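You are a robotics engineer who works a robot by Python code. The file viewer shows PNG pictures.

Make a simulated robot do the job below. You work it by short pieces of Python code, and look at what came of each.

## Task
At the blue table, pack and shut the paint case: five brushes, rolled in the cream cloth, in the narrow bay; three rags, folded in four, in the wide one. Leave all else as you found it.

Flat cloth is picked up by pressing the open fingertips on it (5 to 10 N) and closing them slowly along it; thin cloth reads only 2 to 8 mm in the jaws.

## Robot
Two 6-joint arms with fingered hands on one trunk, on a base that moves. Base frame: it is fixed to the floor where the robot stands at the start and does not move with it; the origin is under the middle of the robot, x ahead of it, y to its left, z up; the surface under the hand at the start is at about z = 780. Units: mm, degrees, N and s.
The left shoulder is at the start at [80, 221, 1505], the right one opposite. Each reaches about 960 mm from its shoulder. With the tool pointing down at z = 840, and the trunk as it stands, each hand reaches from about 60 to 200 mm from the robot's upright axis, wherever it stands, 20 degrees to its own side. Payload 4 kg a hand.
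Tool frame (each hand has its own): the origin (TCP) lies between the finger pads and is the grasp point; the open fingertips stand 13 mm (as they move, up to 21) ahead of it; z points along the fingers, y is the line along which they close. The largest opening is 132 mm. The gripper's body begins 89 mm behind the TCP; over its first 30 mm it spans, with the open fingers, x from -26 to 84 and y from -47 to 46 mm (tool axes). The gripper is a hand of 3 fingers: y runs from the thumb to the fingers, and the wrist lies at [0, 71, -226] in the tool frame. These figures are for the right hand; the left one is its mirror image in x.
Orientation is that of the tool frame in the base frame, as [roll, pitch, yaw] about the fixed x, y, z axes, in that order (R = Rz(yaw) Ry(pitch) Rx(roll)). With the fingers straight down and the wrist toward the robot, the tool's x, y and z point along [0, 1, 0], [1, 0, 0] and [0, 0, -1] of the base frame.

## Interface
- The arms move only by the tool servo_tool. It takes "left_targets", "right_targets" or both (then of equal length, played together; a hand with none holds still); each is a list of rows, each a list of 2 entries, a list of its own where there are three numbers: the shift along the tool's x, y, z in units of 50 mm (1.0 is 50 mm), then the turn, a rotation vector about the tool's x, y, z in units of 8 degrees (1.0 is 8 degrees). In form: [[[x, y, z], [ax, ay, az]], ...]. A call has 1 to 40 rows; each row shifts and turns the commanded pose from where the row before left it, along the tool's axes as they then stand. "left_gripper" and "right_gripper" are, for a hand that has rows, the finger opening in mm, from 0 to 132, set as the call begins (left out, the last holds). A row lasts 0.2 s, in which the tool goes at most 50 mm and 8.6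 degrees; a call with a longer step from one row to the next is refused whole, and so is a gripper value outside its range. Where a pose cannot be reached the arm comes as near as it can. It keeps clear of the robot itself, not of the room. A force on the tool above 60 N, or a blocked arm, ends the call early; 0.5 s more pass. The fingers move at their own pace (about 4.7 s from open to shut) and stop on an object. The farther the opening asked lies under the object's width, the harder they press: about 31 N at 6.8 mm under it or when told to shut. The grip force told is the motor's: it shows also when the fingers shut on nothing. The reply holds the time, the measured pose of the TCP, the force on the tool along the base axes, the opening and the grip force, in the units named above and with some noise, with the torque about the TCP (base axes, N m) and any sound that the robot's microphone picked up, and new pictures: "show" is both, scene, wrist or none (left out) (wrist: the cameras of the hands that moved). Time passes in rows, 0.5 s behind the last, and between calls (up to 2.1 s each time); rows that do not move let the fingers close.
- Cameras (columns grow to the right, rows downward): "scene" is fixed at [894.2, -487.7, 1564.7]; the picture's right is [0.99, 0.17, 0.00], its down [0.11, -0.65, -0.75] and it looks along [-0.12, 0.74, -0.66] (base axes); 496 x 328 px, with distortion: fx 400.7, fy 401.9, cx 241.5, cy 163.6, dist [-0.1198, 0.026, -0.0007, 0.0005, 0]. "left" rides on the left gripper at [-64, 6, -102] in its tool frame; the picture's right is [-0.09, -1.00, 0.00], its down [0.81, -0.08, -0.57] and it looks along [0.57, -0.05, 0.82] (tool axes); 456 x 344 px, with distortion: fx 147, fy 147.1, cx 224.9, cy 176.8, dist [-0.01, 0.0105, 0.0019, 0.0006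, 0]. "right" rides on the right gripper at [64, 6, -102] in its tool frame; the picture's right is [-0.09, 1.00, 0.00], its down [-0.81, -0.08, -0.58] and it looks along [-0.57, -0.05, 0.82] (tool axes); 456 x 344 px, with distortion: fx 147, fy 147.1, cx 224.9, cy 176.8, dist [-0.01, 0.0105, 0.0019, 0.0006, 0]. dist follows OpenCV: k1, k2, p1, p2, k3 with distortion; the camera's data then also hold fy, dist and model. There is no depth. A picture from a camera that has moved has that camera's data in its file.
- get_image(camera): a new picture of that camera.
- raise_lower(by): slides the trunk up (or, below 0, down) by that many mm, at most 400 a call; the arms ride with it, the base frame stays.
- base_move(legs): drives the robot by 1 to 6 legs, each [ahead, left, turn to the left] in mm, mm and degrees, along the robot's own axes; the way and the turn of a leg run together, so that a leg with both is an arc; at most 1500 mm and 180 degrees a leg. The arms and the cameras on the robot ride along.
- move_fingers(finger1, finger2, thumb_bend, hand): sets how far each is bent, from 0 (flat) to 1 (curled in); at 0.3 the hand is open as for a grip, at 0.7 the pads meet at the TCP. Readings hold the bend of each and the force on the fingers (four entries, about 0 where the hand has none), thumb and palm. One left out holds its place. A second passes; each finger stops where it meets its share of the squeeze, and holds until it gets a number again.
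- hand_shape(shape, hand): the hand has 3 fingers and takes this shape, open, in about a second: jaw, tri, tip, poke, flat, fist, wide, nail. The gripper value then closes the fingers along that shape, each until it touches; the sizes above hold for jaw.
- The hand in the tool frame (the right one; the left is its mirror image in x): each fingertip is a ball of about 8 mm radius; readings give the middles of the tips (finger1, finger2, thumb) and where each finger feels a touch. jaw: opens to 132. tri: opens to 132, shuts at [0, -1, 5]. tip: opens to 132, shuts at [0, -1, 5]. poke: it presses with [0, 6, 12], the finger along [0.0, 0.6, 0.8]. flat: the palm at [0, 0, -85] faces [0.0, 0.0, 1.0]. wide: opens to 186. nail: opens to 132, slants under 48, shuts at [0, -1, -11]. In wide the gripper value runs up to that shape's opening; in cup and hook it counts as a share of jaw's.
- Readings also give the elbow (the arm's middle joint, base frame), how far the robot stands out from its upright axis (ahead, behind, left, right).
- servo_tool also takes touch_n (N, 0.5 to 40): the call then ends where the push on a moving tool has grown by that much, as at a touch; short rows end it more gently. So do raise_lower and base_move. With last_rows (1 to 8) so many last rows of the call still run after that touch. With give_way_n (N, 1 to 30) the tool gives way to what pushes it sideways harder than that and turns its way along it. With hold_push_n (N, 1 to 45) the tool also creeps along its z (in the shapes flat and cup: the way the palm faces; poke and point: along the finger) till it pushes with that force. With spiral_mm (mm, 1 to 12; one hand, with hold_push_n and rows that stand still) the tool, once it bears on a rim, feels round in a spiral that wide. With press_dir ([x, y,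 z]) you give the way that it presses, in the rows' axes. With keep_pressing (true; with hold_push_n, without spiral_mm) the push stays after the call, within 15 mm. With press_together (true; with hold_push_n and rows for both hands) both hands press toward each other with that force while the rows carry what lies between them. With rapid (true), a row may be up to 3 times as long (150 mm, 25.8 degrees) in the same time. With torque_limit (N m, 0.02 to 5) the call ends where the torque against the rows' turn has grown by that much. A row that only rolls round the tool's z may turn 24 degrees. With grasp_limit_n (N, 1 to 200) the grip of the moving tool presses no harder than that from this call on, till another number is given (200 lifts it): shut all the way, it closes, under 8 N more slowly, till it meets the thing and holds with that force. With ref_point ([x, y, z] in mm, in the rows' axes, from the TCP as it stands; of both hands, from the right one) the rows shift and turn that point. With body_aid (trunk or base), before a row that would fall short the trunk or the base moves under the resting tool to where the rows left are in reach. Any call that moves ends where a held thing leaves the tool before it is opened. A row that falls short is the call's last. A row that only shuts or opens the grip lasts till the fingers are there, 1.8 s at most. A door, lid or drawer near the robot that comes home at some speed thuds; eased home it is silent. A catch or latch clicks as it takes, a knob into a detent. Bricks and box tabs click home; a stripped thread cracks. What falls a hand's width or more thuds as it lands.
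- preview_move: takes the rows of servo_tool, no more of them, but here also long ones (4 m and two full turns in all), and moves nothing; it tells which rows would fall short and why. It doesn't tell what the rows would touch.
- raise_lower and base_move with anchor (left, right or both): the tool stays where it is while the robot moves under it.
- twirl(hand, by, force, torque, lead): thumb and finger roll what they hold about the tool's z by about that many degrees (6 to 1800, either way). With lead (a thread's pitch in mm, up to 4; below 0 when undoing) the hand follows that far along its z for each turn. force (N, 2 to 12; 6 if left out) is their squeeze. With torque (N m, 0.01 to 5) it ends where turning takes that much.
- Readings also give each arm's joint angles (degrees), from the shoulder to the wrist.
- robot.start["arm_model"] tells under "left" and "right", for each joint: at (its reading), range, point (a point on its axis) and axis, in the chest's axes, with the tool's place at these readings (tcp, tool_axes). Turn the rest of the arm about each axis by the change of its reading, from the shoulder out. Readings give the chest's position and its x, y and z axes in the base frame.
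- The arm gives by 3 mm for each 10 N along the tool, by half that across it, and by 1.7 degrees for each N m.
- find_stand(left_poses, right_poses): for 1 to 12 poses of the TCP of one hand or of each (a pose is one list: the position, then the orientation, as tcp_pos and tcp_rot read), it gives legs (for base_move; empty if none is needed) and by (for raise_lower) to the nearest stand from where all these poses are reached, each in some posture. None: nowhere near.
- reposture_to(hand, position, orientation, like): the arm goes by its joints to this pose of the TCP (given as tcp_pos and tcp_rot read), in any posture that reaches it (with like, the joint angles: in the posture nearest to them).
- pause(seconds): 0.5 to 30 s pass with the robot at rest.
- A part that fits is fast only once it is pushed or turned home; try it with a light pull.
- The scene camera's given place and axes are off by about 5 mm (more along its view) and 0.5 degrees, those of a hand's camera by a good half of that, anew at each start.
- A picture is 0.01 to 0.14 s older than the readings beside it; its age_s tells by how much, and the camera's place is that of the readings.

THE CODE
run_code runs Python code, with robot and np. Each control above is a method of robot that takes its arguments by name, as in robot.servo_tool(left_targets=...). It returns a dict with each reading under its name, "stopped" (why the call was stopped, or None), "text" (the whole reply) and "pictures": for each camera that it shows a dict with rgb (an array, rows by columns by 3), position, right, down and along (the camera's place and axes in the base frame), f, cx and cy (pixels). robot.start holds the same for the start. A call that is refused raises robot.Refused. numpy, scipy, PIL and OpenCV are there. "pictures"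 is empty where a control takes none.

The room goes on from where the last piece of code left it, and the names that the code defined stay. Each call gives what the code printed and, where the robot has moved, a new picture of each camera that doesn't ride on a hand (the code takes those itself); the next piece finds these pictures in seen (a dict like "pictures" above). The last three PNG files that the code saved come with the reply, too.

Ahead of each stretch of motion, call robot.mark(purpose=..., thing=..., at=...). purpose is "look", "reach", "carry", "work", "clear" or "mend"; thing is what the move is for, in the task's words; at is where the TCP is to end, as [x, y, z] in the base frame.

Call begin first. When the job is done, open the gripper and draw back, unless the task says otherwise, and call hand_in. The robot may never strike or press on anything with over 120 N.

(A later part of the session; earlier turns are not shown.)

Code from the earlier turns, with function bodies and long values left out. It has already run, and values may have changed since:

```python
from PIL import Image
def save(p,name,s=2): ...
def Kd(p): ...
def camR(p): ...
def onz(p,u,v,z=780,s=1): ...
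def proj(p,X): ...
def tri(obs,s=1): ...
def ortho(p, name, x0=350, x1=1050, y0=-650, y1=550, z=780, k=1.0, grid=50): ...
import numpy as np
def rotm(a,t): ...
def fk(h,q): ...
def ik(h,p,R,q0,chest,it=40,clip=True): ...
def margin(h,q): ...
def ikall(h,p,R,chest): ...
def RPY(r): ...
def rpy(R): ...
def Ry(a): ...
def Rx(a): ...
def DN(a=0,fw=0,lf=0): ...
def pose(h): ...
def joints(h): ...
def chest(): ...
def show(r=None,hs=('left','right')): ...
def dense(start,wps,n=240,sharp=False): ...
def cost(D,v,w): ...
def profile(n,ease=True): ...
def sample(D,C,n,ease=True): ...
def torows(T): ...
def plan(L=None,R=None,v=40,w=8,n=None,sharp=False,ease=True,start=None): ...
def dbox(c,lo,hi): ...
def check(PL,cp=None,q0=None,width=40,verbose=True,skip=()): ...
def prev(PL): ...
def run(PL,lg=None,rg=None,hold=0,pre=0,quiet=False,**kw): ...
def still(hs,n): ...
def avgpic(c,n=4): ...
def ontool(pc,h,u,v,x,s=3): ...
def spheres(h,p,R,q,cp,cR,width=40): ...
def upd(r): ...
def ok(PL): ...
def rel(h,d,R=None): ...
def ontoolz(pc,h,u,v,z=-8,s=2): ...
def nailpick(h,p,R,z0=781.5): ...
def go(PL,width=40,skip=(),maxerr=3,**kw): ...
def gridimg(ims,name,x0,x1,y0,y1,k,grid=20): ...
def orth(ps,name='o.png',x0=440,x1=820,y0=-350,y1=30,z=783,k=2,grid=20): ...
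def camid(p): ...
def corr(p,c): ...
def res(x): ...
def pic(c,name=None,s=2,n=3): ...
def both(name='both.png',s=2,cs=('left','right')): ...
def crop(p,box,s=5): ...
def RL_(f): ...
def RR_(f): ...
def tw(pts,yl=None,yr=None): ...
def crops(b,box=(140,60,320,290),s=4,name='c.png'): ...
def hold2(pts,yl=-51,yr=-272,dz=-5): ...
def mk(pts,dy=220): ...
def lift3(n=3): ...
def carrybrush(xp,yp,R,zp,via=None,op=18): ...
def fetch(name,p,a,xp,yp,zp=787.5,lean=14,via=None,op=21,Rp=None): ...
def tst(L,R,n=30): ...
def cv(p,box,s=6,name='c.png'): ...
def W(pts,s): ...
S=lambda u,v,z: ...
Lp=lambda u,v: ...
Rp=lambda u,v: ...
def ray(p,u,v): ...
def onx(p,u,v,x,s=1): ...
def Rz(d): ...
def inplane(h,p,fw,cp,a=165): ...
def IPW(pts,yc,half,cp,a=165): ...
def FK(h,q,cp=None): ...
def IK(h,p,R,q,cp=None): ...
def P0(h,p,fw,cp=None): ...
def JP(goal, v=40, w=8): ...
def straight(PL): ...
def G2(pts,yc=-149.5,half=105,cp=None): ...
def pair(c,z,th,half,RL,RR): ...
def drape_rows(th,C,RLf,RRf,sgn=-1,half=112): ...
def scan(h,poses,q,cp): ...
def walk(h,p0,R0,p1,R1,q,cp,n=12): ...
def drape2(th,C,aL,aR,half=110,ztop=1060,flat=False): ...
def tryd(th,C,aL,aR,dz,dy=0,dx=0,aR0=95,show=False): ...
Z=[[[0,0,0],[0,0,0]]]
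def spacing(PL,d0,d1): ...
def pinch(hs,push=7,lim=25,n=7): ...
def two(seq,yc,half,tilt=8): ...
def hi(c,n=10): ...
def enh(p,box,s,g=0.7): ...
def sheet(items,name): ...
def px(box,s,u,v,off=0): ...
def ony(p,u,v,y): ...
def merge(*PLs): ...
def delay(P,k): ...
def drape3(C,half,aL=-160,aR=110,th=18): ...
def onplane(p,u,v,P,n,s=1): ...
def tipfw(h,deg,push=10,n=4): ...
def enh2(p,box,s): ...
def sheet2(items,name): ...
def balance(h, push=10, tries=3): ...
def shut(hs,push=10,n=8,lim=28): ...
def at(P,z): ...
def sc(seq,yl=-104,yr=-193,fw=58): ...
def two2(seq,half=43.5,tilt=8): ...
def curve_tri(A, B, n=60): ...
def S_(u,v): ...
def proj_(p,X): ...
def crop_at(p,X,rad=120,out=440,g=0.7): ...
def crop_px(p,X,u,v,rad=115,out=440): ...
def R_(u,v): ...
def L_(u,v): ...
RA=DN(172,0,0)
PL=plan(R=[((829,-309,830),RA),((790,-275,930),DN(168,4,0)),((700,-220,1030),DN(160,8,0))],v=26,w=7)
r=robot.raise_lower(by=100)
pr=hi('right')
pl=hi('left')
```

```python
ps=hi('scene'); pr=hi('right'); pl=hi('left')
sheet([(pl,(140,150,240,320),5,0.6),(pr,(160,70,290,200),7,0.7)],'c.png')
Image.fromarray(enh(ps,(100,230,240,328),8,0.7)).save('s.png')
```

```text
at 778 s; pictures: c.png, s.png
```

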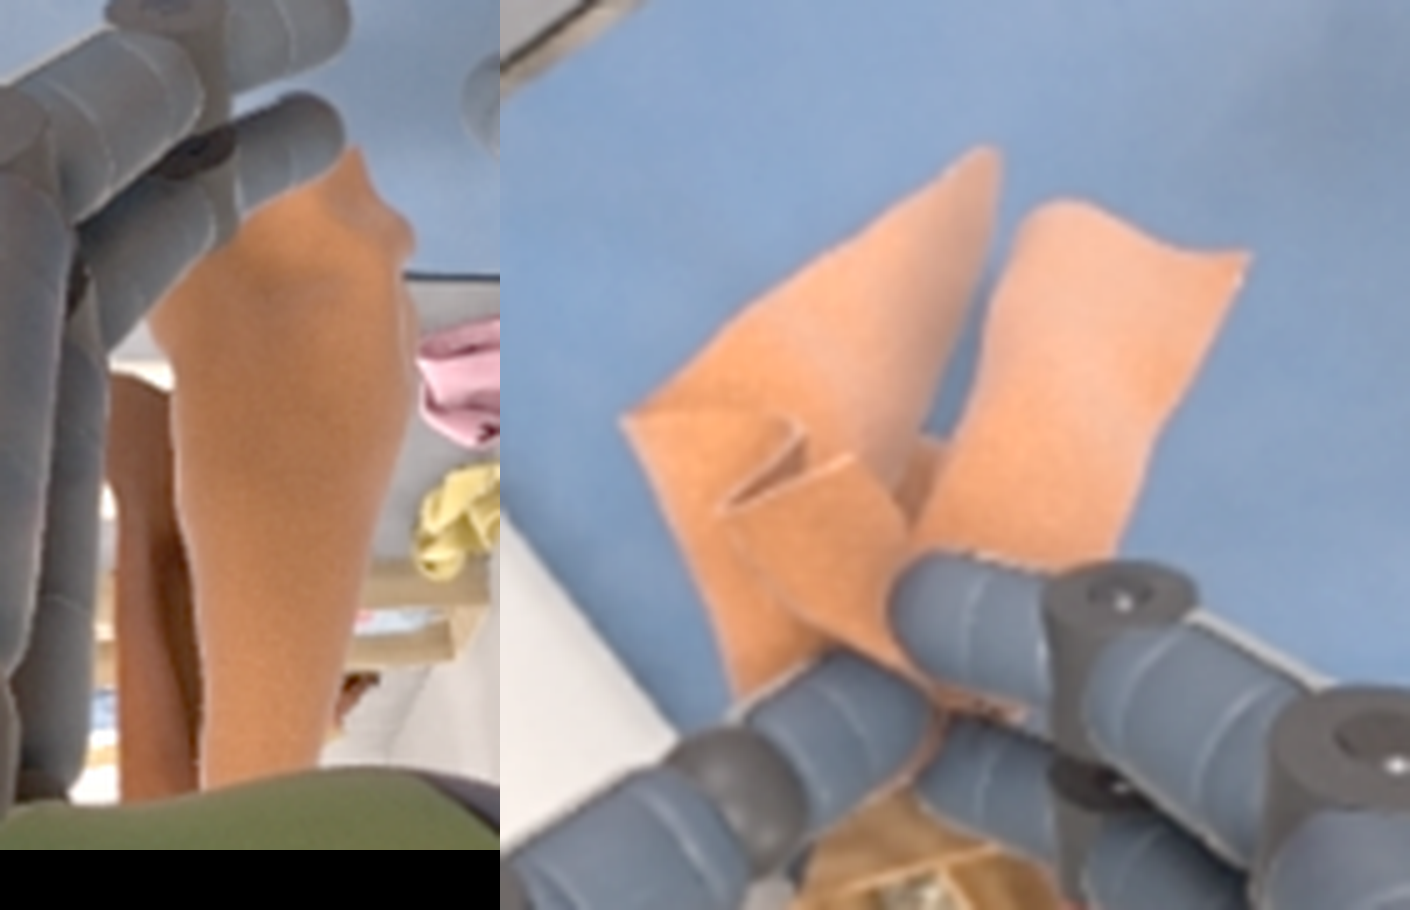

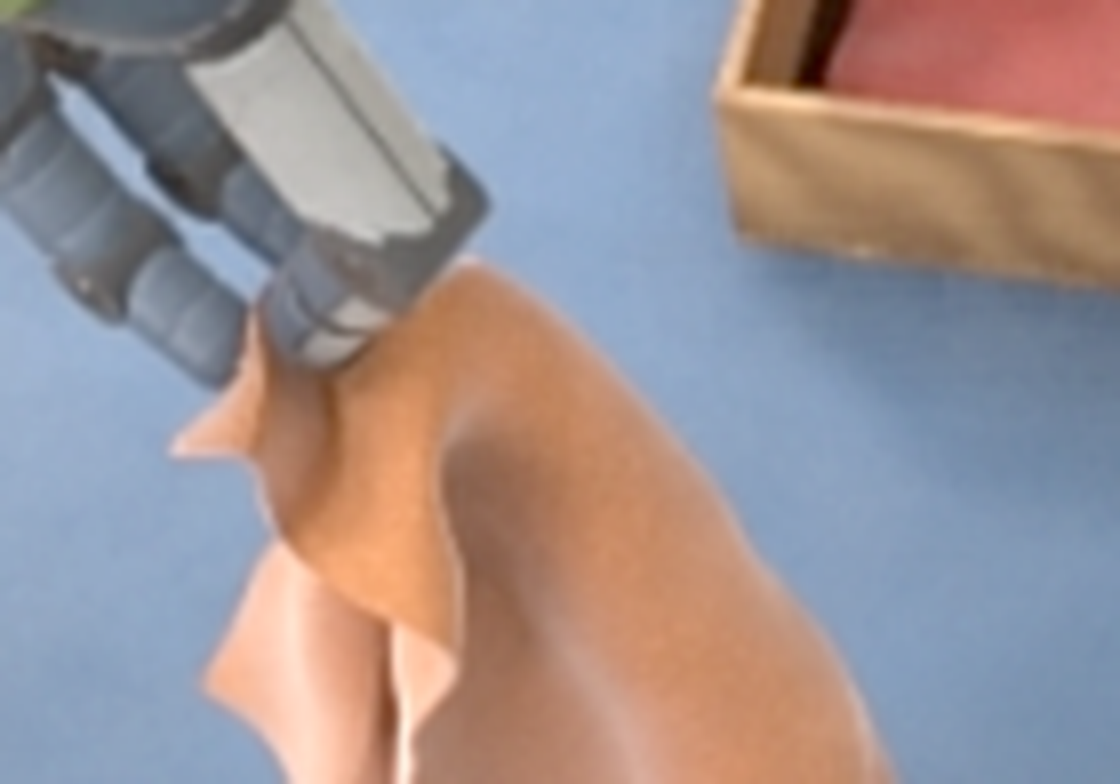

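```python
def R_(u,v): return (pr,)+px((160,70,290,200),7,u,v,500)
def L_(u,v): return (pl,)+px((140,150,240,320),5,u,v)
def S_(u,v): return (ps,)+px((100,230,240,328),8,u,v)
B,e=tri([R_(1252,255),S_(203,688)]); print('B',B,e, 'in left',[(np.array(proj_(pl,B)[:2])-[140,150])*5])
print('AB edge'); _=curve_tri([S_(225,645),S_(250,595),S_(278,545)],[R_(1252,255),R_(1200,365),R_(1152,440),R_(1115,555)],n=20)
print('BC edge'); _=curve_tri([S_(250,725),S_(275,755),S_(288,780)],[R_(1252,255),R_(1180,255),R_(1130,232),R_(1075,200),R_(1030,215)],n=20)
print('C',[np.round(onz(*L_(352,148),z)) for z in (790,800,810)])
print('A',tri([R_(848,455),S_(172,455)]))
```

```text
B [ 648.4 -207.5  941.6] [0.7, 0.7] in left [array([ 74.7, 350.9])]
AB edge
[ 655. -204.  956.] [0.1, 0.1]
[ 663. -201.  973.] [0.1, 0.1]
[ 671. -198.  991.] [0.0, 0.0]
BC edge
[ 669. -224.  965.] [0.0, 0.0]
[ 672. -224.  952.] [0.0, 0.0]
[ 676. -228.  951.] [0.0, 0.0]
C [array([ 769., -211.,  790.]), array([ 767., -203.,  800.]), array([ 766., -194.,  810.])]
A (array([ 699.3, -250. , 1119.2]), [1.3, 1.3])
at 778 s; pictures: none, as the robot has not moved
```

```python
def un(v): v=np.array(v,float); return v/np.linalg.norm(v)
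u=un([0.41,0.2,0.89]); v=un([0.8,-0.55,-0.25]); v=un(v-u*(u@v)); n=np.cross(u,v)
def gripR(u,v,al,sgn=1):
    n=np.cross(u,v); z=v*np.cos(np.radians(al))-u*np.sin(np.radians(al)); y=sgn*n; return np.column_stack([np.cross(y,z),y,z])
G=B+18*u+15*v; RG=gripR(u,v,25); print(G,RG.round(2))
pR,RRn=pose('right')
def drape4(C,half,th=5,aL=-85,aR=95,lfR=8,lfL=0):
    t=np.radians(th); d=np.array([np.cos(t),np.sin(t),0]); w=np.array([np.sin(t),-np.cos(t),0]); E=np.array([C[0],C[1],0])-w*62
    seq=[(-15,1062,1),(-15,1025,.9),(15,985,.75),(65,945,.55),(115,912,.45),(130,905,.4),(100,880,.4),(60,845,.3),(25,815,.2)]
    L=[(E+w*s+d*half+[0,0,z],DN(aL,20,lfL)) for s,z,k in seq]; R=[(E+w*s-d*half+[0,0,z],DN(aR,4+14*k,lfR)) for s,z,k in seq]
    return L,R
Ld,Rd=drape4((640,-160),98)
La=[((690,0,1050),DN(-90,10,-10)),((630,-70,1040),DN(10,18,-25)),(G-70*RG[:,2],RG),(G,RG),((700,-90,1040),DN(10,20,-15)),((745,-75,1070),DN(-50,20,-5))]
Ra=[(pR,RRn)]*4+[((660,-215,1110),DN(150,10,4)),((595,-170,1080),DN(120,15,8))]
for i in range(len(La)): pass
def chain(Ls,Rs,cp=None,width=20):
    st={'left':pose('left'),'right':pose('right')}; out={'left':[],'right':[]}
    for l,r_ in zip(Ls,Rs):
        P=plan(L=[l],R=[r_],v=40,w=8,ease=False,start=st)
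        for h in out: out[h]+=list(P[h])
        st={'left':(np.array(l[0],float),l[1]),'right':(np.array(r_[0],float),r_[1])}
    return out
PLt=chain(La,Ra); check(PLt,width=30)
PLt=chain(La+Ld,Ra+Rd); check(PLt,width=5)
```

```text
[ 667.8 -212.1  954. ] [[-0.7  0.4  0.6]
 [ 0.1  0.8 -0.6]
 [-0.7 -0.4 -0.6]]
left rows 58 ikerr 197.8 margin 0 maxstep 12 qend [ -23.   28.   93.  -28. -115.  -40.] {}
right rows 58 ikerr 0.1 margin 3 maxstep 4 qend [ -38.    4.  125.  -47. -112. -100.] {}
  arms gap (-11, 58, 'forearm', 'wrist')
left rows 85 ikerr 197.8 margin 0 maxstep 12 qend [-32.  26.  49. -41. -87. -39.] {}
right rows 85 ikerr 96.5 margin 0 maxstep 7 qend [ -43.    1.   85.  -30. -102.  -51.] {}
  arms gap (-84, 72, 'forearm', 'wrist')
at 778 s; pictures: none, as the robot has not moved
```

```python
def trace(h,W,cp=None,q=None,p0=None,verbose=True):
    c0,cR=chest(); 
    if cp is not None: c0=np.array(cp,float)
    q=joints(h) if q is None else q
    cur=pose(h) if p0 is None else p0; res=[]
    for p,R in W:
        P=plan(**{('L' if h=='left' else 'R'):[(p,R)]},v=40,w=8,ease=False,start={h:cur})[h]; em=0
        for pp,RR_ in P:
            q,e=ik(h,cR.T@(pp-c0),cR.T@RR_,q,[0,0,0]); em=max(em,e)
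        cur=(np.array(p,float),R); res.append((em,q))
        if verbose: print('  ',np.round(p),'err %.1f end %.1f'%(em,e),np.round(q))
    return res
print(joints('left'))
for sg,al in ((1,25),(1,45),(-1,10),(-1,25)):
    RG=gripR(u,v,al,sg); print(sg,al)
    if sg>0: W=[((690,0,1000),DN(-90,10,-10)),((630,-70,990),DN(10,18,-25)),(G-70*RG[:,2],RG),(G,RG)]
    else: W=[((640,-60,1020),DN(-150,20,-20)),(G-70*RG[:,2],RG),(G,RG)]
    trace('left',W)
```

```text
[  -9.4   11.5  109.    -7.3  -74.9 -165. ]
1 25
   [ 690    0 1000] err 0.0 end 0.0 [ -16.   13.  102.  -34. -112.  -84.]
   [630 -70 990] err 133.3 end 58.7 [  -6.    6.  106.   41. -115.   30.]
   [ 629. -171.  996.] err 58.7 end 0.0 [-13.  -9. 106.  75. -72.  56.]
   [ 668. -212.  954.] err 0.0 end 0.0 [-18.  -2.  91.  77. -65.  49.]
1 45
   [ 690    0 1000] err 0.0 end 0.0 [ -16.   13.  102.  -34. -112.  -84.]
   [630 -70 990] err 133.3 end 58.7 [  -6.    6.  106.   41. -115.   30.]
   [ 649. -175. 1010.] err 58.7 end 0.0 [-12.   4. 102.  67. -89.  78.]
   [ 668. -212.  954.] err 0.0 end 0.0 [-17.   8.  88.  67. -81.  71.]
-1 10
   [ 640  -60 1020] err 0.0 end 0.0 [ -22.   -9.  124.  -26.  -69. -115.]
   [ 618. -172.  982.] err 0.0 end 0.0 [-43. -16. 111. -46. -59. -28.]
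   [ 668. -212.  954.] err 0.0 end 0.0 [-42.  -6.  98. -47. -56. -25.]
-1 25
   [ 640  -60 1020] err 0.0 end 0.0 [ -22.   -9.  124.  -26.  -69. -115.]
   [ 629. -171.  996.] err 0.0 end 0.0 [-36. -10. 116. -30. -72. -54.]
   [ 668. -212.  954.] err 0.0 end 0.0 [-38.  -2. 101. -32. -67. -49.]
at 778 s; pictures: none, as the robot has not moved
```

```python
import io, contextlib
def drape4(C,half,th,aL,aR,fwL=15,lfL=-8,fwR=(4,18),lfR=(10,22)):
    t=np.radians(th); d=np.array([np.cos(t),np.sin(t),0]); w=np.array([np.sin(t),-np.cos(t),0]); E=np.array([C[0],C[1],0])-w*62
    seq=[(-15,1062,1),(-15,1025,.9),(15,985,.75),(65,945,.55),(115,912,.45),(130,905,.4),(100,880,.4),(60,845,.2),(25,815,0)]
    L=[(E+w*s+d*half+[0,0,z],DN(aL,fwL+8*k,lfL)) for s,z,k in seq]; R=[(E+w*s-d*half+[0,0,z],DN(aR,fwR[0]+(fwR[1]-fwR[0])*k,lfR[0]+(lfR[1]-lfR[0])*k)) for s,z,k in seq]
    return L,R
def chk(PL,**kw):
    s=io.StringIO()
    with contextlib.redirect_stdout(s): check(PL,**kw)
    return s.getvalue()
import re
def short(t):
    return ' | '.join(re.findall(r'ikerr \S+ margin \S+',t))+' '+' '.join(re.findall(r'gap .*',t))+' '+' '.join(x for x in re.findall(r'\{.*\}',t) if x!='{}')
for th,aL,aR in ((18,-115,110),(18,-135,110),(18,-160,110),(25,-100,115),(25,-120,115)):
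  for lfL in (-8,-18):
    for C in ((640,-150),):
      Ld,Rd=drape4(C,98,th,aL,aR,lfL=lfL,fwR=(8,30),lfR=(16,28))
      PLt=chain([((745,-40,1060),DN(aL,20,-8))]+Ld,[((620,-200,1090),DN(135,22,15))]+Rd)
      print(th,aL,aR,lfL,C,short(chk(PLt,width=5)))
```

```text
18 -115 110 -8 (640, -150) ikerr 0.1 margin 16 | ikerr 0.0 margin 7 gap (-18, 35, 'forearm', 'wrist') 
18 -115 110 -18 (640, -150) ikerr 0.3 margin 16 | ikerr 0.0 margin 7 gap (4, 35, 'forearm', 'wrist') 
18 -135 110 -8 (640, -150) ikerr 0.1 margin 16 | ikerr 0.0 margin 7 gap (-17, 33, 'forearm', 'wrist') 
18 -135 110 -18 (640, -150) ikerr 0.3 margin 16 | ikerr 0.0 margin 7 gap (3, 33, 'forearm', 'wrist') 
18 -160 110 -8 (640, -150) ikerr 0.1 margin 12 | ikerr 0.0 margin 7 gap (-12, 32, 'forearm', 'wrist') 
18 -160 110 -18 (640, -150) ikerr 0.3 margin 12 | ikerr 0.0 margin 7 gap (12, 32, 'forearm', 'wrist') 
25 -100 115 -8 (640, -150) ikerr 0.3 margin 8 | ikerr 0.0 margin 10 gap (4, 36, 'forearm', 'wrist') 
25 -100 115 -18 (640, -150) ikerr 0.0 margin 9 | ikerr 0.0 margin 10 gap (26, 36, 'forearm', 'wrist') 
25 -120 115 -8 (640, -150) ikerr 0.3 margin 15 | ikerr 0.0 margin 10 gap (0, 34, 'forearm', 'wrist') 
25 -120 115 -18 (640, -150) ikerr 0.0 margin 15 | ikerr 0.0 margin 10 gap (22, 34, 'forearm', 'wrist')
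at 778 s; pictures: none, as the robot has not moved
```

```python
RG=gripR(u,v,28,1); pre=G-75*RG[:,2]
W=[((690,15,1015),DN(-115,30,-15)),((625,-70,1010),DN(-30,44,-28)),(pre,RG)]
PL=plan(L=W,v=40,w=8.3)
print(len(PL['left'])); check(PL,width=44); print(ok(PL))
print(np.array([np.r_[p,R[:,2]] for p,R in PL['left'][::3]]).round(2))
```

```text
35
left rows 34 ikerr 0.2 margin 8 maxstep 9 qend [-12.  -8. 107.  73. -75.  60.] {}
True
[[ 741.5   10.5 1039.8    0.1   -0.1   -1. ]
 [ 728.2   13.1 1031.5    0.2   -0.1   -1. ]
 [ 709.6   14.7 1021.2    0.3   -0.2   -0.9]
 [ 691.6   15.  1015.2    0.5   -0.2   -0.8]
 [ 671.6    6.9 1013.3    0.5   -0.3   -0.8]
 [ 649.5  -15.7 1012.2    0.6   -0.3   -0.8]
 [ 631.9  -44.4 1011.2    0.6   -0.4   -0.7]
 [ 625.   -70.9 1009.9    0.7   -0.3   -0.6]
 [ 625.1  -94.3 1008.2    0.6   -0.4   -0.7]
 [ 625.5 -118.3 1006.2    0.6   -0.4   -0.7]
 [ 626.8 -142.8 1004.     0.5   -0.5   -0.7]
 [ 628.9 -165.8 1001.8    0.5   -0.6   -0.6]]
at 778 s; pictures: scene
```

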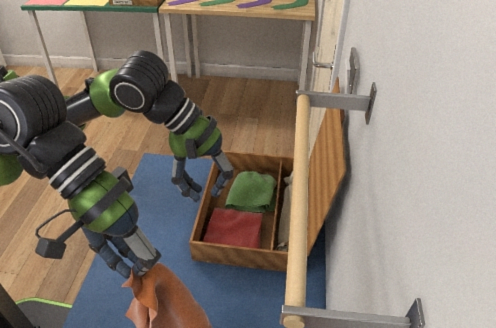

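```python
robot.mark(purpose='reach',thing='orange rag (second corner)',at=G.round().tolist())
r=go(PL,width=34,lg=34)
ps=hi('scene'); pr=hi('right'); pl=hi('left')
sheet([(pl,(130,60,330,260),4,0.7),(pr,(160,70,310,200),6,0.7)],'c.png')
Image.fromarray(enh(ps,(60,210,240,328),6,0.7)).save('s.png')
```

```text
left rows 34 ikerr 0.2 margin 8 maxstep 9 qend [-12.  -8. 107.  73. -75.  60.] {}
t 785.4 stopped None base [143.1, -133.9, 0.3] chest [148.4, -135.3, 1476.6] 
  left [630.1, -169.3, 1002.2] [-148.6, 42.0, 174.0] F [0.4, -1.6, -2.7] w 34.8 g 0.0 q [-12.3  -8.5 107.9  72.8 -74.5  60.5] ff [0.2, 0.0, 0.0, 0.0, 0.0, 0.0]
at 785 s; pictures: scene, c.png, s.png
```

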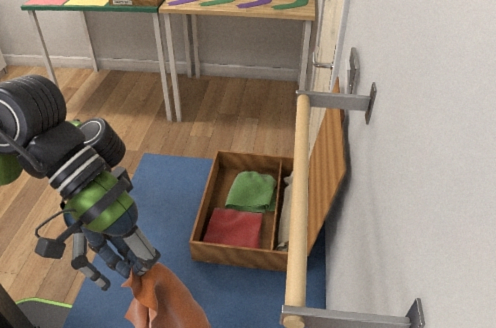

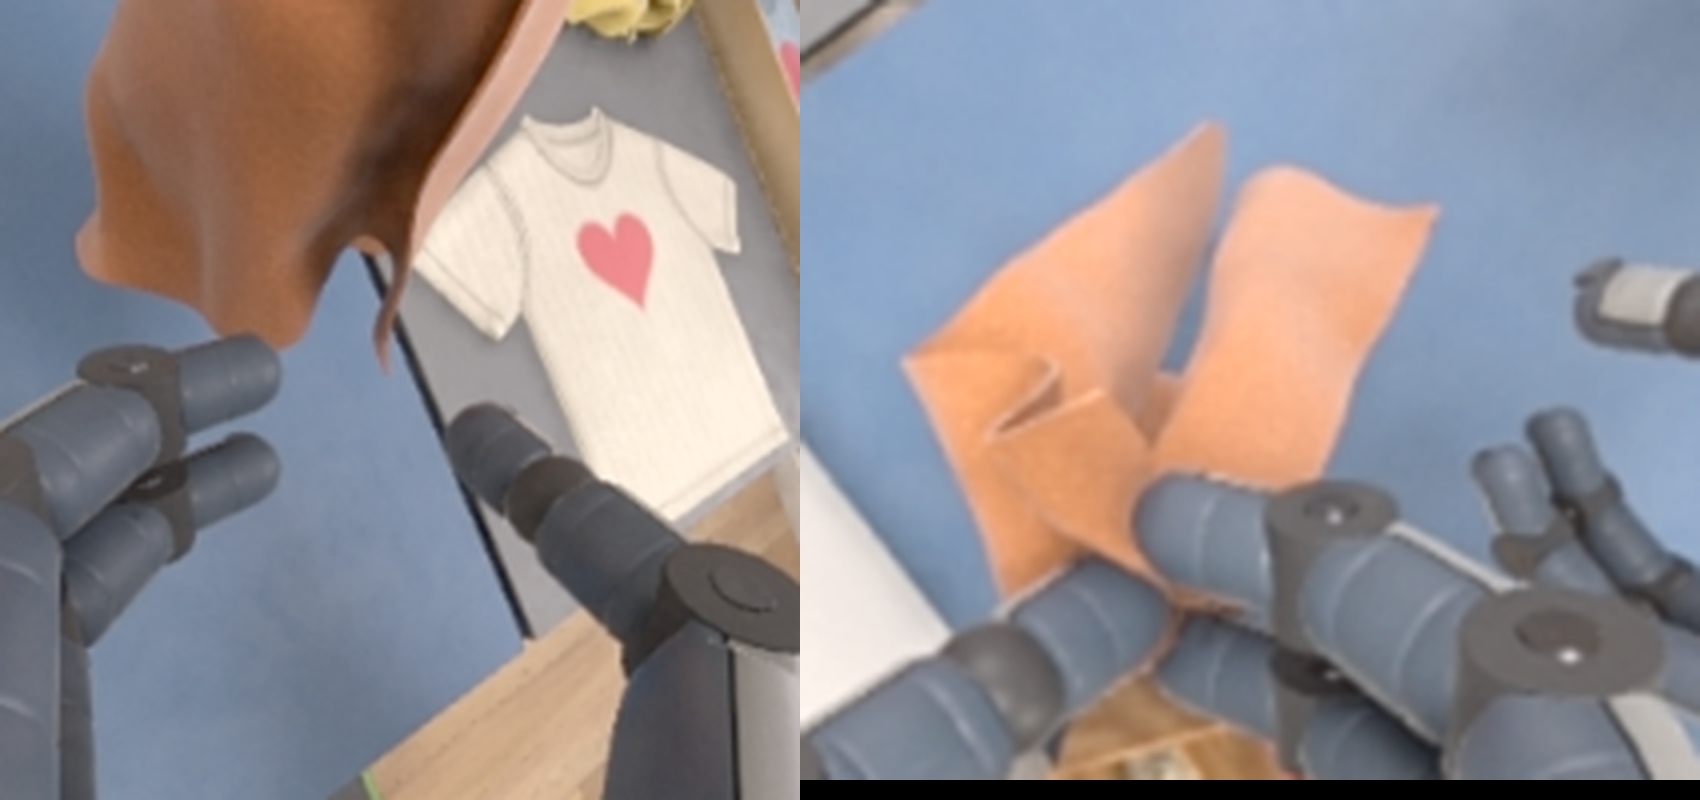

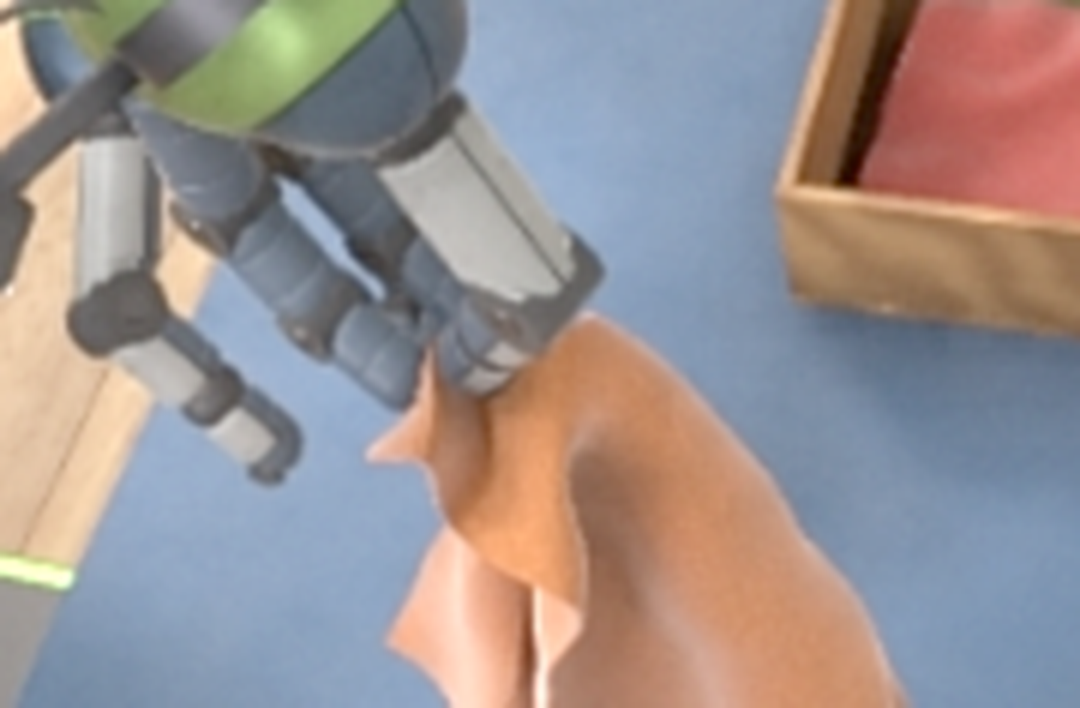

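```python
def R_(u,v): return (pr,)+px((160,70,310,200),6,u,v,800)
def L_(u,v): return (pl,)+px((130,60,330,260),4,u,v)
def S_(u,v): return (ps,)+px((60,210,240,328),6,u,v)
B2,e=tri([R_(1440,205),S_(386,642),L_(387,376)]); print(B2,e,tri([R_(1440,205),L_(387,376)]))
pL,RL=pose('left')
o=curve_tri([L_(392,310),L_(412,250),L_(420,190),L_(470,105)],[R_(1440,205),R_(1400,295),R_(1358,370),R_(1325,470)],n=20)
o2=curve_tri([R_(1400,212),R_(1360,203),R_(1320,182),R_(1285,167)],[L_(387,376),L_(375,335),L_(385,290),L_(392,260),L_(378,240),L_(355,240)],n=15)
for X in [B2]+[x[0] for x in o]+[x[0] for x in o2]: print(np.round(RL.T@(X-pL)))
```

```text
[ 650.  -213.7  950.7] [1.5, 0.8, 0.9] (array([ 649.6, -213.2,  952.2]), [1.0, 1.0])
[ 663. -205.  979.] [0.1, 0.1]
[ 671. -203.  998.] [0.1, 0.1]
[ 678. -200. 1012.] [0.1, 0.1]
[ 682. -200. 1032.] [0.1, 0.1]
[ 659. -215.  950.] [0.1, 0.1]
[ 669. -221.  945.] [0.0, 0.0]
[ 678. -230.  941.] [0.1, 0.1]
[ 685. -238.  938.] [0.0, 0.0]
[16. -7. 69.]
[-12.  -6.  52.]
[-30.  -8.  43.]
[-44.  -8.  36.]
[-61. -14.  25.]
[10. -5. 75.]
[ 6. -3. 86.]
[ 1. -5. 99.]
[ -3.  -6. 109.]
at 785 s; pictures: none, as the robot has not moved
```

```python
G2=pL+RL@np.array([-9,-6,70.]); print(G2)
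PL=plan(L=[(pL+RL@np.array([-6,-5,30.]),RL),(G2,RL)],v=16,w=8)
robot.mark(purpose='reach',thing='orange rag (second corner)',at=G2.round().tolist())
r=go(PL,width=34,quiet=True)
pl=hi('left'); a1=enh(pl,(150,100,310,230),5,0.7)
r=robot.servo_tool(left_targets=Z*7,left_gripper=0,grasp_limit_n=25); upd(r); print(r['left_width'],r['left_fingertips'])
pl=hi('left'); pr=hi('right')
Image.fromarray(np.hstack([a1,enh(pl,(150,100,310,230),5,0.7)])).save('c.png')
```

```text
[ 670.1 -215.3  966.1]
left rows 6 ikerr 0.3 margin 41 maxstep 3 qend [-18.  -0.  93.  74. -68.  56.] {}
0.0 [[-11.5, 4.3, 6.7], [11.7, 3.2, 5.2], [0.2, -2.5, 4.3]]
at 792 s; pictures: scene, c.png
```

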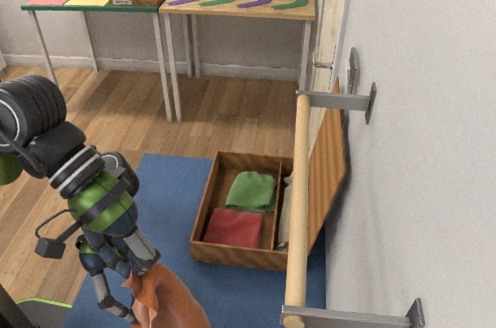

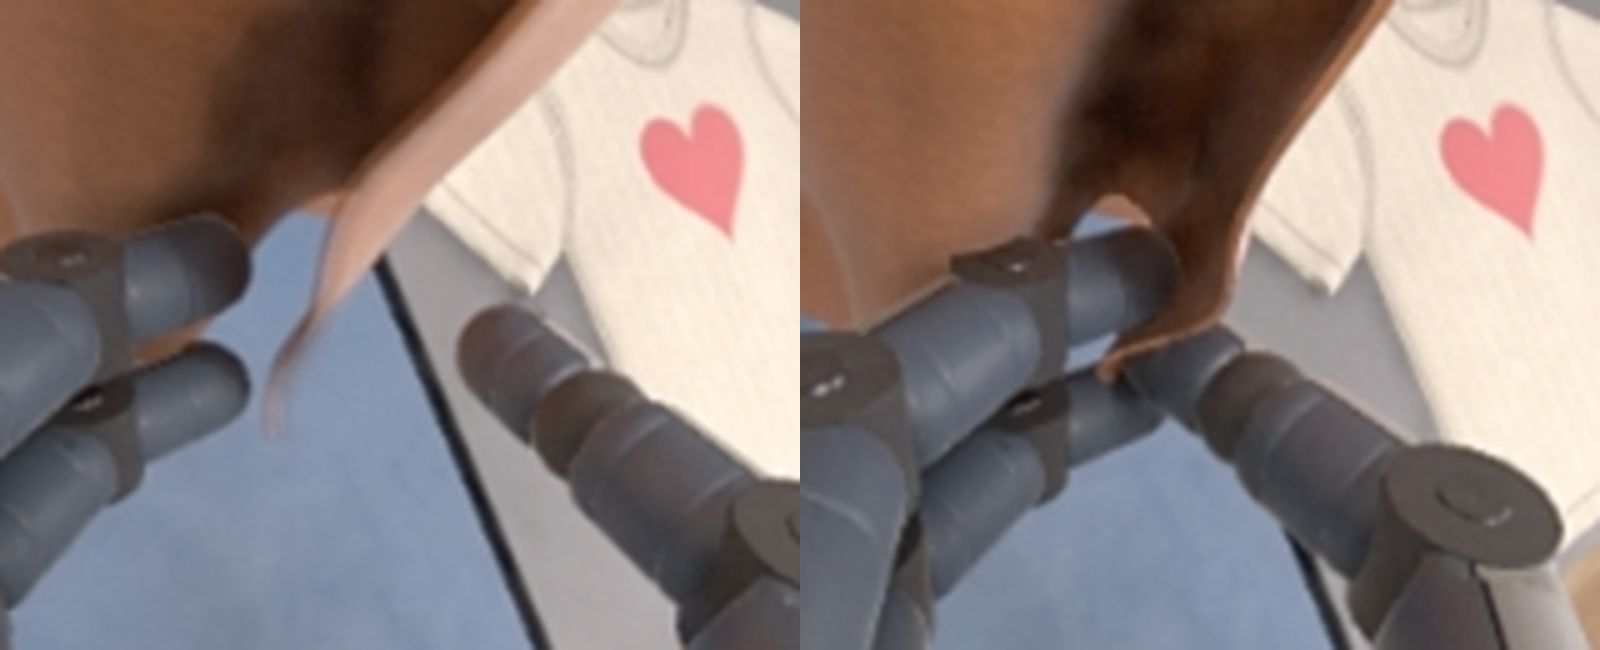

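```python
Ld,Rd=drape4((640,-150),92,18,-112,110,lfL=-12,fwR=(8,30),lfR=(16,28))
Lw=[((662,-160,1000),DN(35,40,-34)),((690,-105,1045),DN(-30,42,-26)),((708,-70,1060),DN(-80,30,-16)),Ld[0]]
Rw=[((685,-218,1118),DN(155,10,2)),((640,-205,1105),DN(140,16,10)),((578,-160,1082),DN(124,24,20)),Rd[0]]
PL=plan(L=Lw,R=Rw,v=25,w=8)
print([int(np.linalg.norm(a[0]-b[0])) for a,b in zip(PL['left'],PL['right'])])
robot.mark(purpose='work',thing='orange rag (spread it)',at=np.round(Ld[0][0]).tolist())
r=go(PL,width=5)
ps=hi('scene'); pl,pr=both('b.png')
Image.fromarray(enh(ps,(60,150,260,328),5,0.7)).save('s.png')
```

```text
[161, 156, 148, 139, 132, 126, 122, 118, 116, 114, 114, 115, 117, 120, 124, 128, 134, 140, 146, 153, 159, 164, 169, 173, 177, 180, 183, 183]
left rows 27 ikerr 16.4 margin 0 maxstep 8 qend [-23.   9. 115. -39. -98. -92.] {}
right rows 27 ikerr 0.3 margin 7 maxstep 4 qend [ -52.  -10.  133.  -41. -108.  -55.] {}
  arms gap (-1, 14, 'cam', 'finger')
Traceback (most recent call last):
  File "code304", line 7, in <module>
    r=go(PL,width=5)
  File "code28", line 10, in go
    if bad or not ok(PL): raise SystemExit('not run')
                          ^^^^^^^^^^^^^^^^^^^^^^^^^^^
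SystemExit: not run
at 792 s; pictures: none, as the robot has not moved
```

```python
Lw=[((662,-160,995),DN(35,46,-38)),((695,-110,1035),DN(-30,54,-30)),((712,-72,1055),DN(-80,38,-18)),Ld[0]]
PL=plan(L=Lw,R=Rw,v=25,w=8.3)
print([int(np.linalg.norm(a[0]-b[0])) for a,b in zip(PL['left'],PL['right'])])
r=go(PL,width=5)
ps=hi('scene'); pl,pr=both('b.png')
Image.fromarray(enh(ps,(60,150,260,328),5,0.7)).save('s.png')
```

```text
[161, 157, 149, 141, 135, 130, 126, 123, 120, 119, 119, 120, 123, 126, 130, 134, 140, 145, 152, 158, 163, 168, 173, 176, 179, 182, 183, 183]
left rows 27 ikerr 0.1 margin 8 maxstep 9 qend [-23.   9. 115. -39. -98. -92.] {}
right rows 27 ikerr 0.3 margin 7 maxstep 4 qend [ -52.  -10.  133.  -41. -108.  -55.] {}
  arms gap (-9, 13, 'cam', 'finger')
t 797.6 stopped None base [143.1, -133.9, 0.3] chest [147.7, -135.6, 1476.6] 
  left [703.4, -48.6, 1062.2] [176.9, -26.0, -18.9] F [-1.7, -1.0, 0.8] w 0.0 g 24.3 q [-23.6   8.1 115.6 -39.2 -98.4 -91.8] ff [0.1, 0.0, 0.1, 0.1, 0.0, 0.1]
  right [529.5, -104.9, 1060.7] [158.9, 35.2, -174.4] F [3.6, 1.8, -1.1] w 4.3 g 28.1 q [ -52.8  -10.3  133.   -40.9 -108.   -54.6] ff [0.0, 0.0, 0.0, 0.1, 0.0, 0.0]
at 798 s; pictures: scene, b.png, s.png
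```

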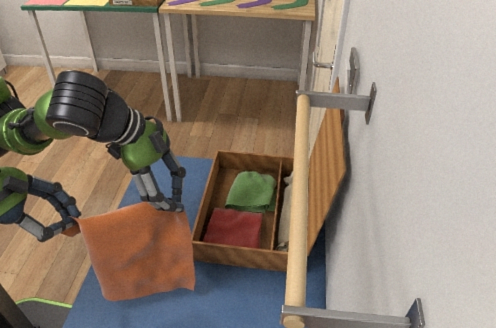

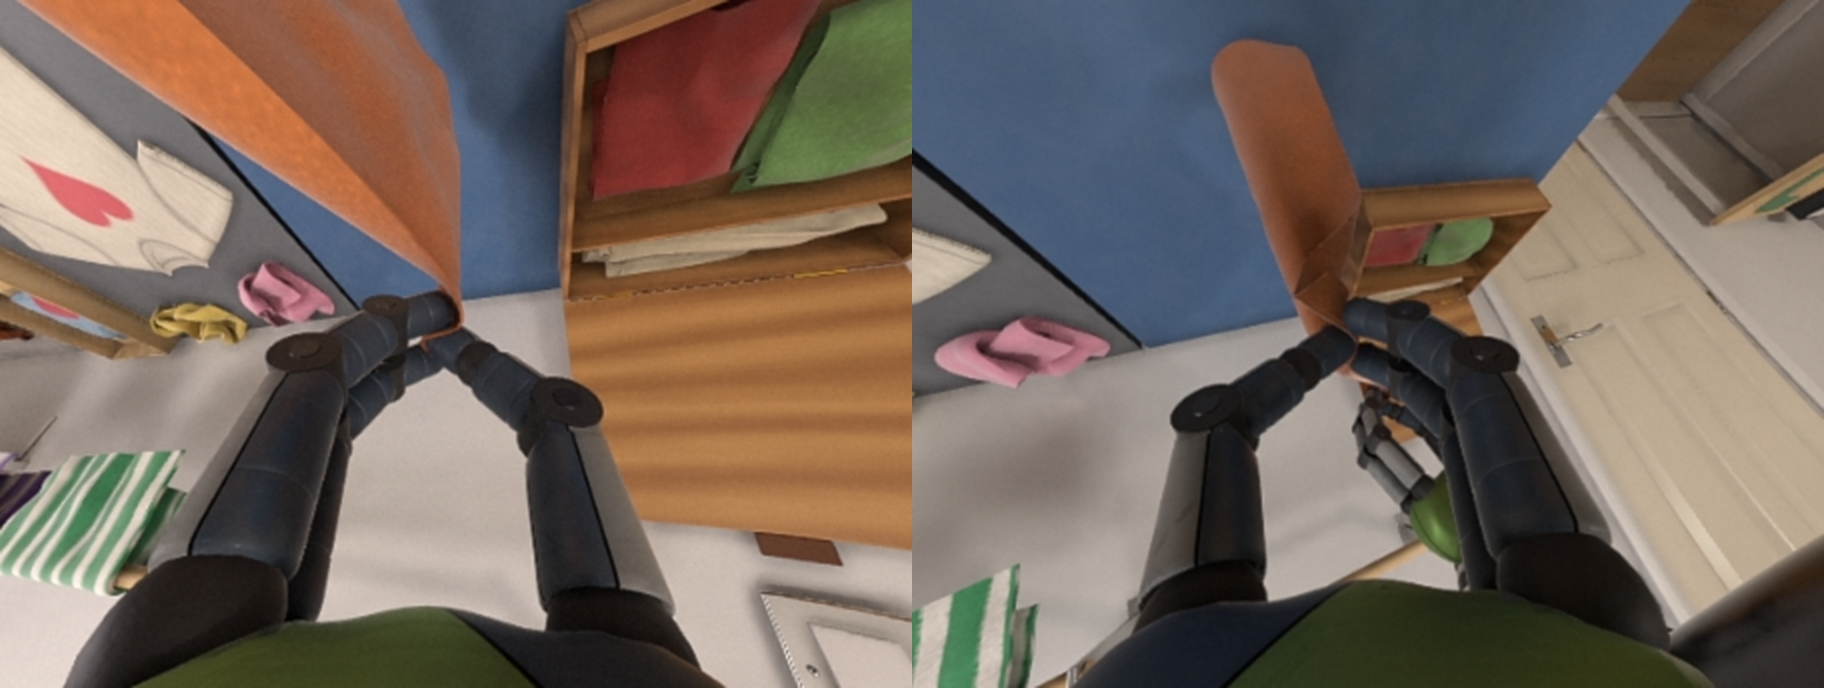

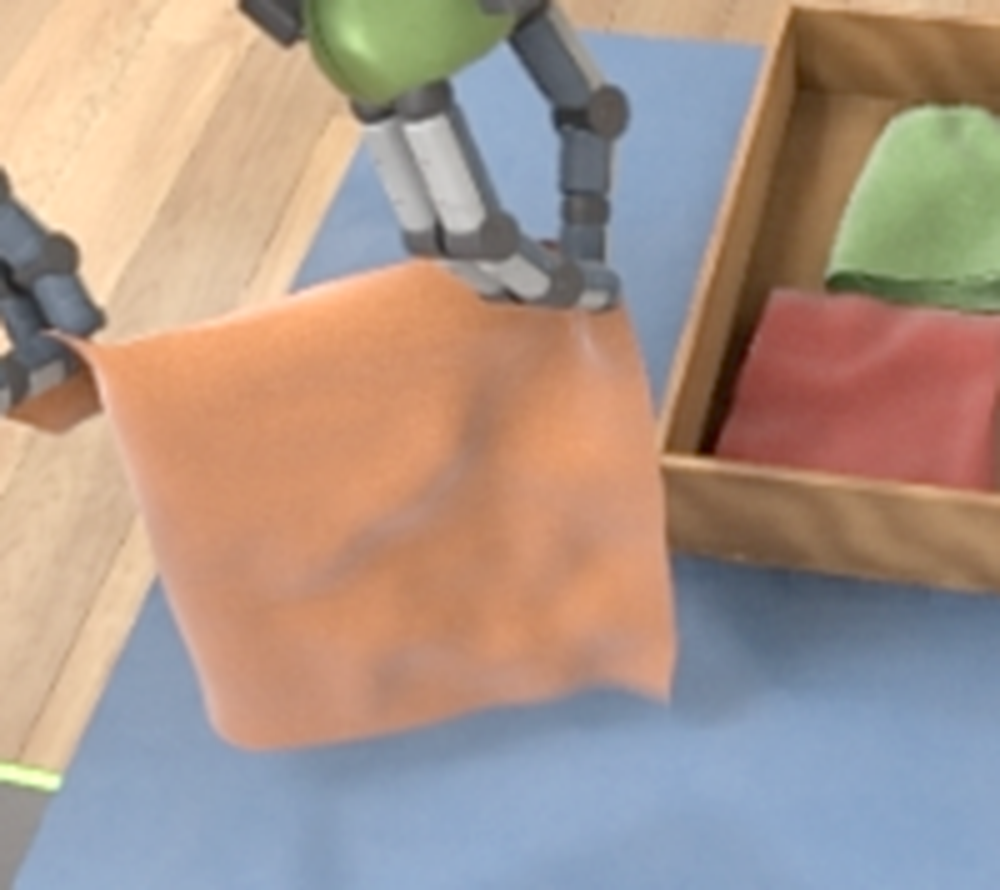

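```python
pr=hi('right'); pl=hi('left'); ps=hi('scene')
sheet([(pr,(130,0,260,200),5,0.55),(pl,(0,0,260,200),4,0.6)],'c.png')
def S_(u,v): return (ps,)+px((60,150,260,328),5,u,v)
print(pose('right'))
for z in (800,820,840): print(z,onz(pr,1305-912,50,z,2).round(),onz(pr,1240-912,42,z,2).round(),onz(pr,1213-912,70,z,2).round(),'|',onz(*S_(668,703),z).round(),onz(*S_(250,750),z).round(),onz(*S_(212,725),z).round())
```

```text
(array([ 529.5, -104.9, 1060.7]), array([[-0.8, -0.3,  0.5],
       [-0.1,  0.9,  0.4],
       [-0.6,  0.3, -0.8]]))
800 [544. -53. 800.] [ 544. -102.  800.] [ 562. -125.  800.] | [717. -61. 800.] [ 546. -116.  800.] [ 525. -107.  800.]
820 [536. -60. 820.] [ 536. -105.  820.] [ 553. -126.  820.] | [721. -72. 820.] [ 556. -125.  820.] [ 535. -117.  820.]
840 [528. -66. 840.] [ 528. -108.  840.] [ 544. -128.  840.] | [726. -84. 840.] [ 565. -135.  840.] [ 545. -127.  840.]
at 800 s; pictures: c.png
```

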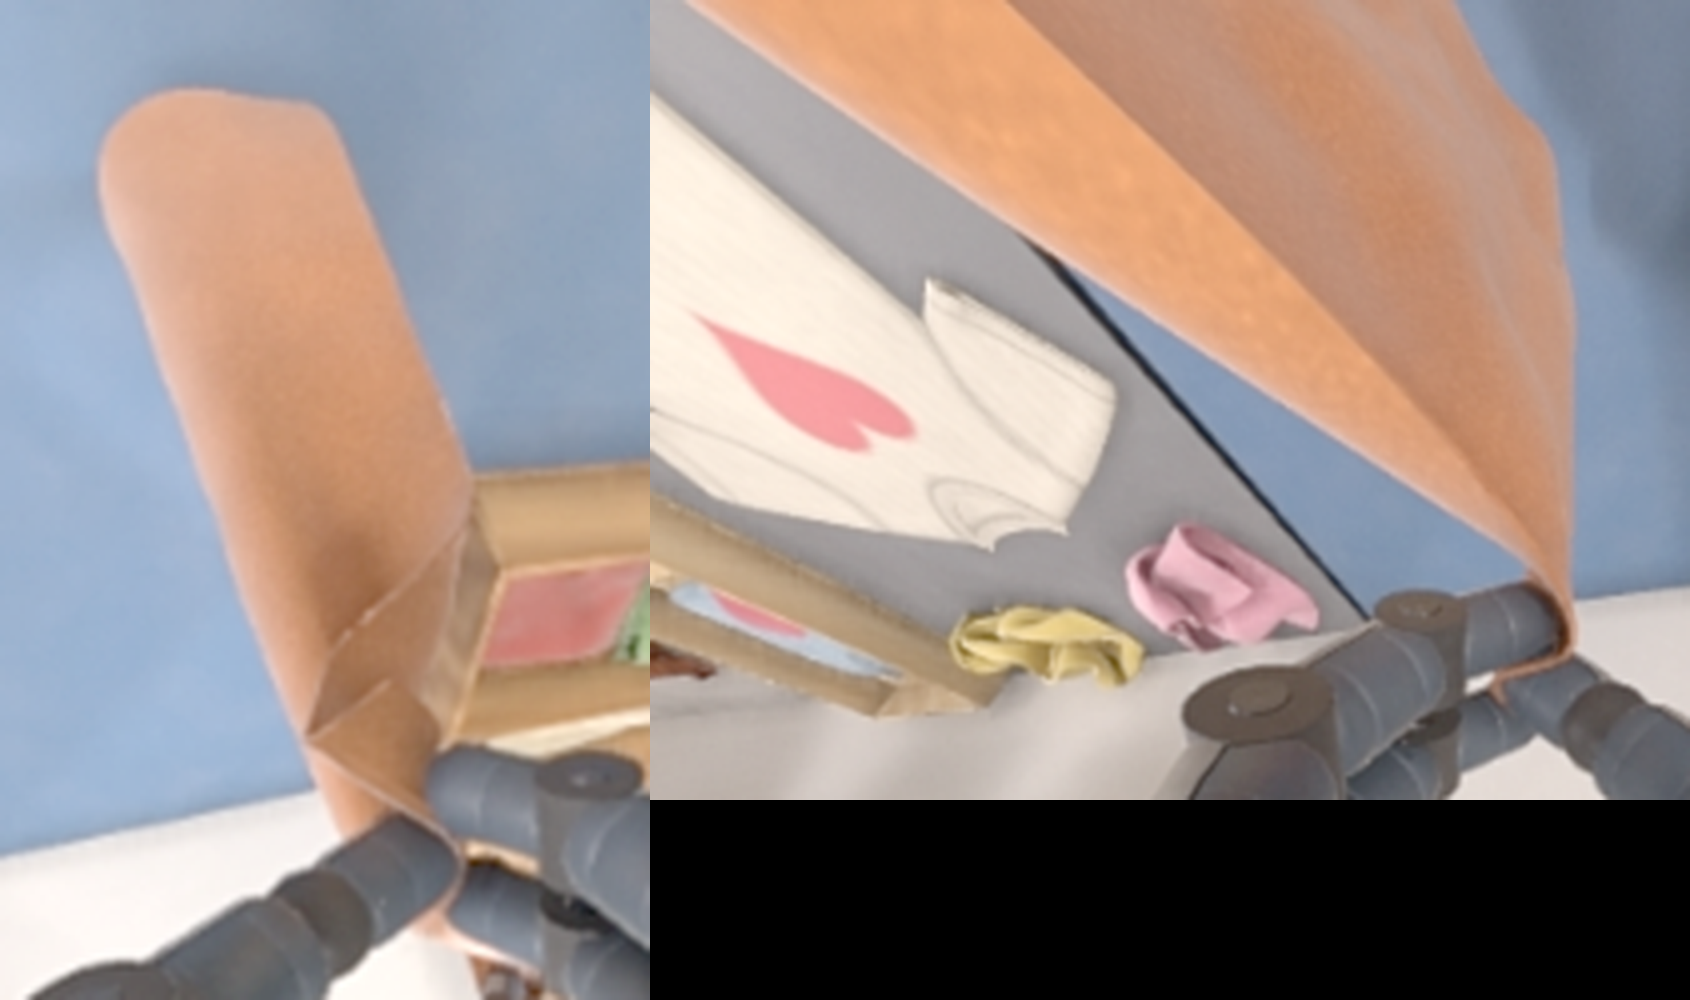

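```python
for C,th in (((690,-160),18),((690,-160),28),((720,-170),22)):
 for aR in (125,150):
  for fwR,lfR in (((0,8),(8,18)),((0,14),(12,24))):
      Ld,Rd=drape4(C,90,th,-112,aR,fwL=18,lfL=-18,fwR=fwR,lfR=lfR)
      PLt=chain(Ld,Rd)
      print(C,th,aR,fwR,lfR,short(chk(PLt,width=5)))
```

```text
(690, -160) 18 125 (0, 8) (8, 18) ikerr 0.2 margin 18 | ikerr 0.0 margin 4 gap (-37, 25, 'forearm', 'wrist') 
(690, -160) 18 125 (0, 14) (12, 24) ikerr 0.0 margin 19 | ikerr 0.0 margin 9 gap (-27, 24, 'forearm', 'wrist') 
(690, -160) 18 150 (0, 8) (8, 18) ikerr 0.1 margin 18 | ikerr 0.0 margin 10 gap (-8, 28, 'forearm', 'wrist') 
(690, -160) 18 150 (0, 14) (12, 24) ikerr 0.1 margin 18 | ikerr 0.0 margin 11 gap (2, 27, 'forearm', 'wrist') 
(690, -160) 28 125 (0, 8) (8, 18) ikerr 0.1 margin 18 | ikerr 0.0 margin 4 gap (-22, 25, 'forearm', 'wrist') 
(690, -160) 28 125 (0, 14) (12, 24) ikerr 0.2 margin 18 | ikerr 0.0 margin 9 gap (-9, 24, 'forearm', 'wrist') 
(690, -160) 28 150 (0, 8) (8, 18) ikerr 0.0 margin 18 | ikerr 0.0 margin 10 gap (6, 28, 'forearm', 'wrist') 
(690, -160) 28 150 (0, 14) (12, 24) ikerr 0.1 margin 18 | ikerr 0.0 margin 12 gap (18, 27, 'forearm', 'wrist') 
(720, -170) 22 125 (0, 8) (8, 18) ikerr 0.0 margin 19 | ikerr 0.0 margin 6 gap (-30, 25, 'forearm', 'wrist') 
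(720, -170) 22 125 (0, 14) (12, 24) ikerr 0.0 margin 19 | ikerr 0.0 margin 10 gap (-19, 24, 'forearm', 'wrist') 
(720, -170) 22 150 (0, 8) (8, 18) ikerr 0.1 margin 18 | ikerr 0.0 margin 10 gap (-3, 28, 'forearm', 'wrist') 
(720, -170) 22 150 (0, 14) (12, 24) ikerr 0.2 margin 18 | ikerr 0.0 margin 12 gap (8, 27, 'forearm', 'wrist')
at 800 s; pictures: none, as the robot has not moved
```

```python
Ld,Rd=drape4((690,-165),90.5,18,-112,152,fwL=16,lfL=-16,fwR=(0,8),lfR=(6,14))
PL=plan(L=[Ld[0]],R=[Rd[0]],v=20,w=7)
robot.mark(purpose='carry',thing='orange rag',at=np.round(Rd[0][0]).tolist())
r=go(PL,width=5)
ps=hi('scene'); pl,pr=both('b.png')
Image.fromarray(enh(ps,(60,150,260,328),5,0.7)).save('s.png')
```

```text
left rows 10 ikerr 0.0 margin 17 maxstep 1 qend [-21.  15. 106. -35. -95. -89.] {}
right rows 10 ikerr 0.1 margin 8 maxstep 8 qend [ -39.    1.  126.  -32.  -95. -118.] {}
  arms gap (6, 10, 'forearm', 'wrist')
t 802.2 stopped None base [143.1, -133.9, 0.3] chest [148.3, -135.6, 1476.6] 
  left [752.7, -63.5, 1061.9] [173.2, -27.6, -16.8] F [0.5, 0.2, 0.8] w 0.0 g 24.9 q [-21.6  14.2 107.3 -35.4 -95.3 -89. ] ff [0.0, 0.0, 0.0, 0.0, 0.0, 0.1]
  right [579.8, -120.7, 1063.2] [-179.4, 16.3, -119.1] F [0.5, 0.6, -0.6] w 4.3 g 27.5 q [ -39.8    0.3  127.1  -32.5  -95.7 -117.4] ff [0.1, 0.1, 0.0, 0.0, 0.0, 0.1]
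at 803 s; pictures: scene, b.png, s.png
```

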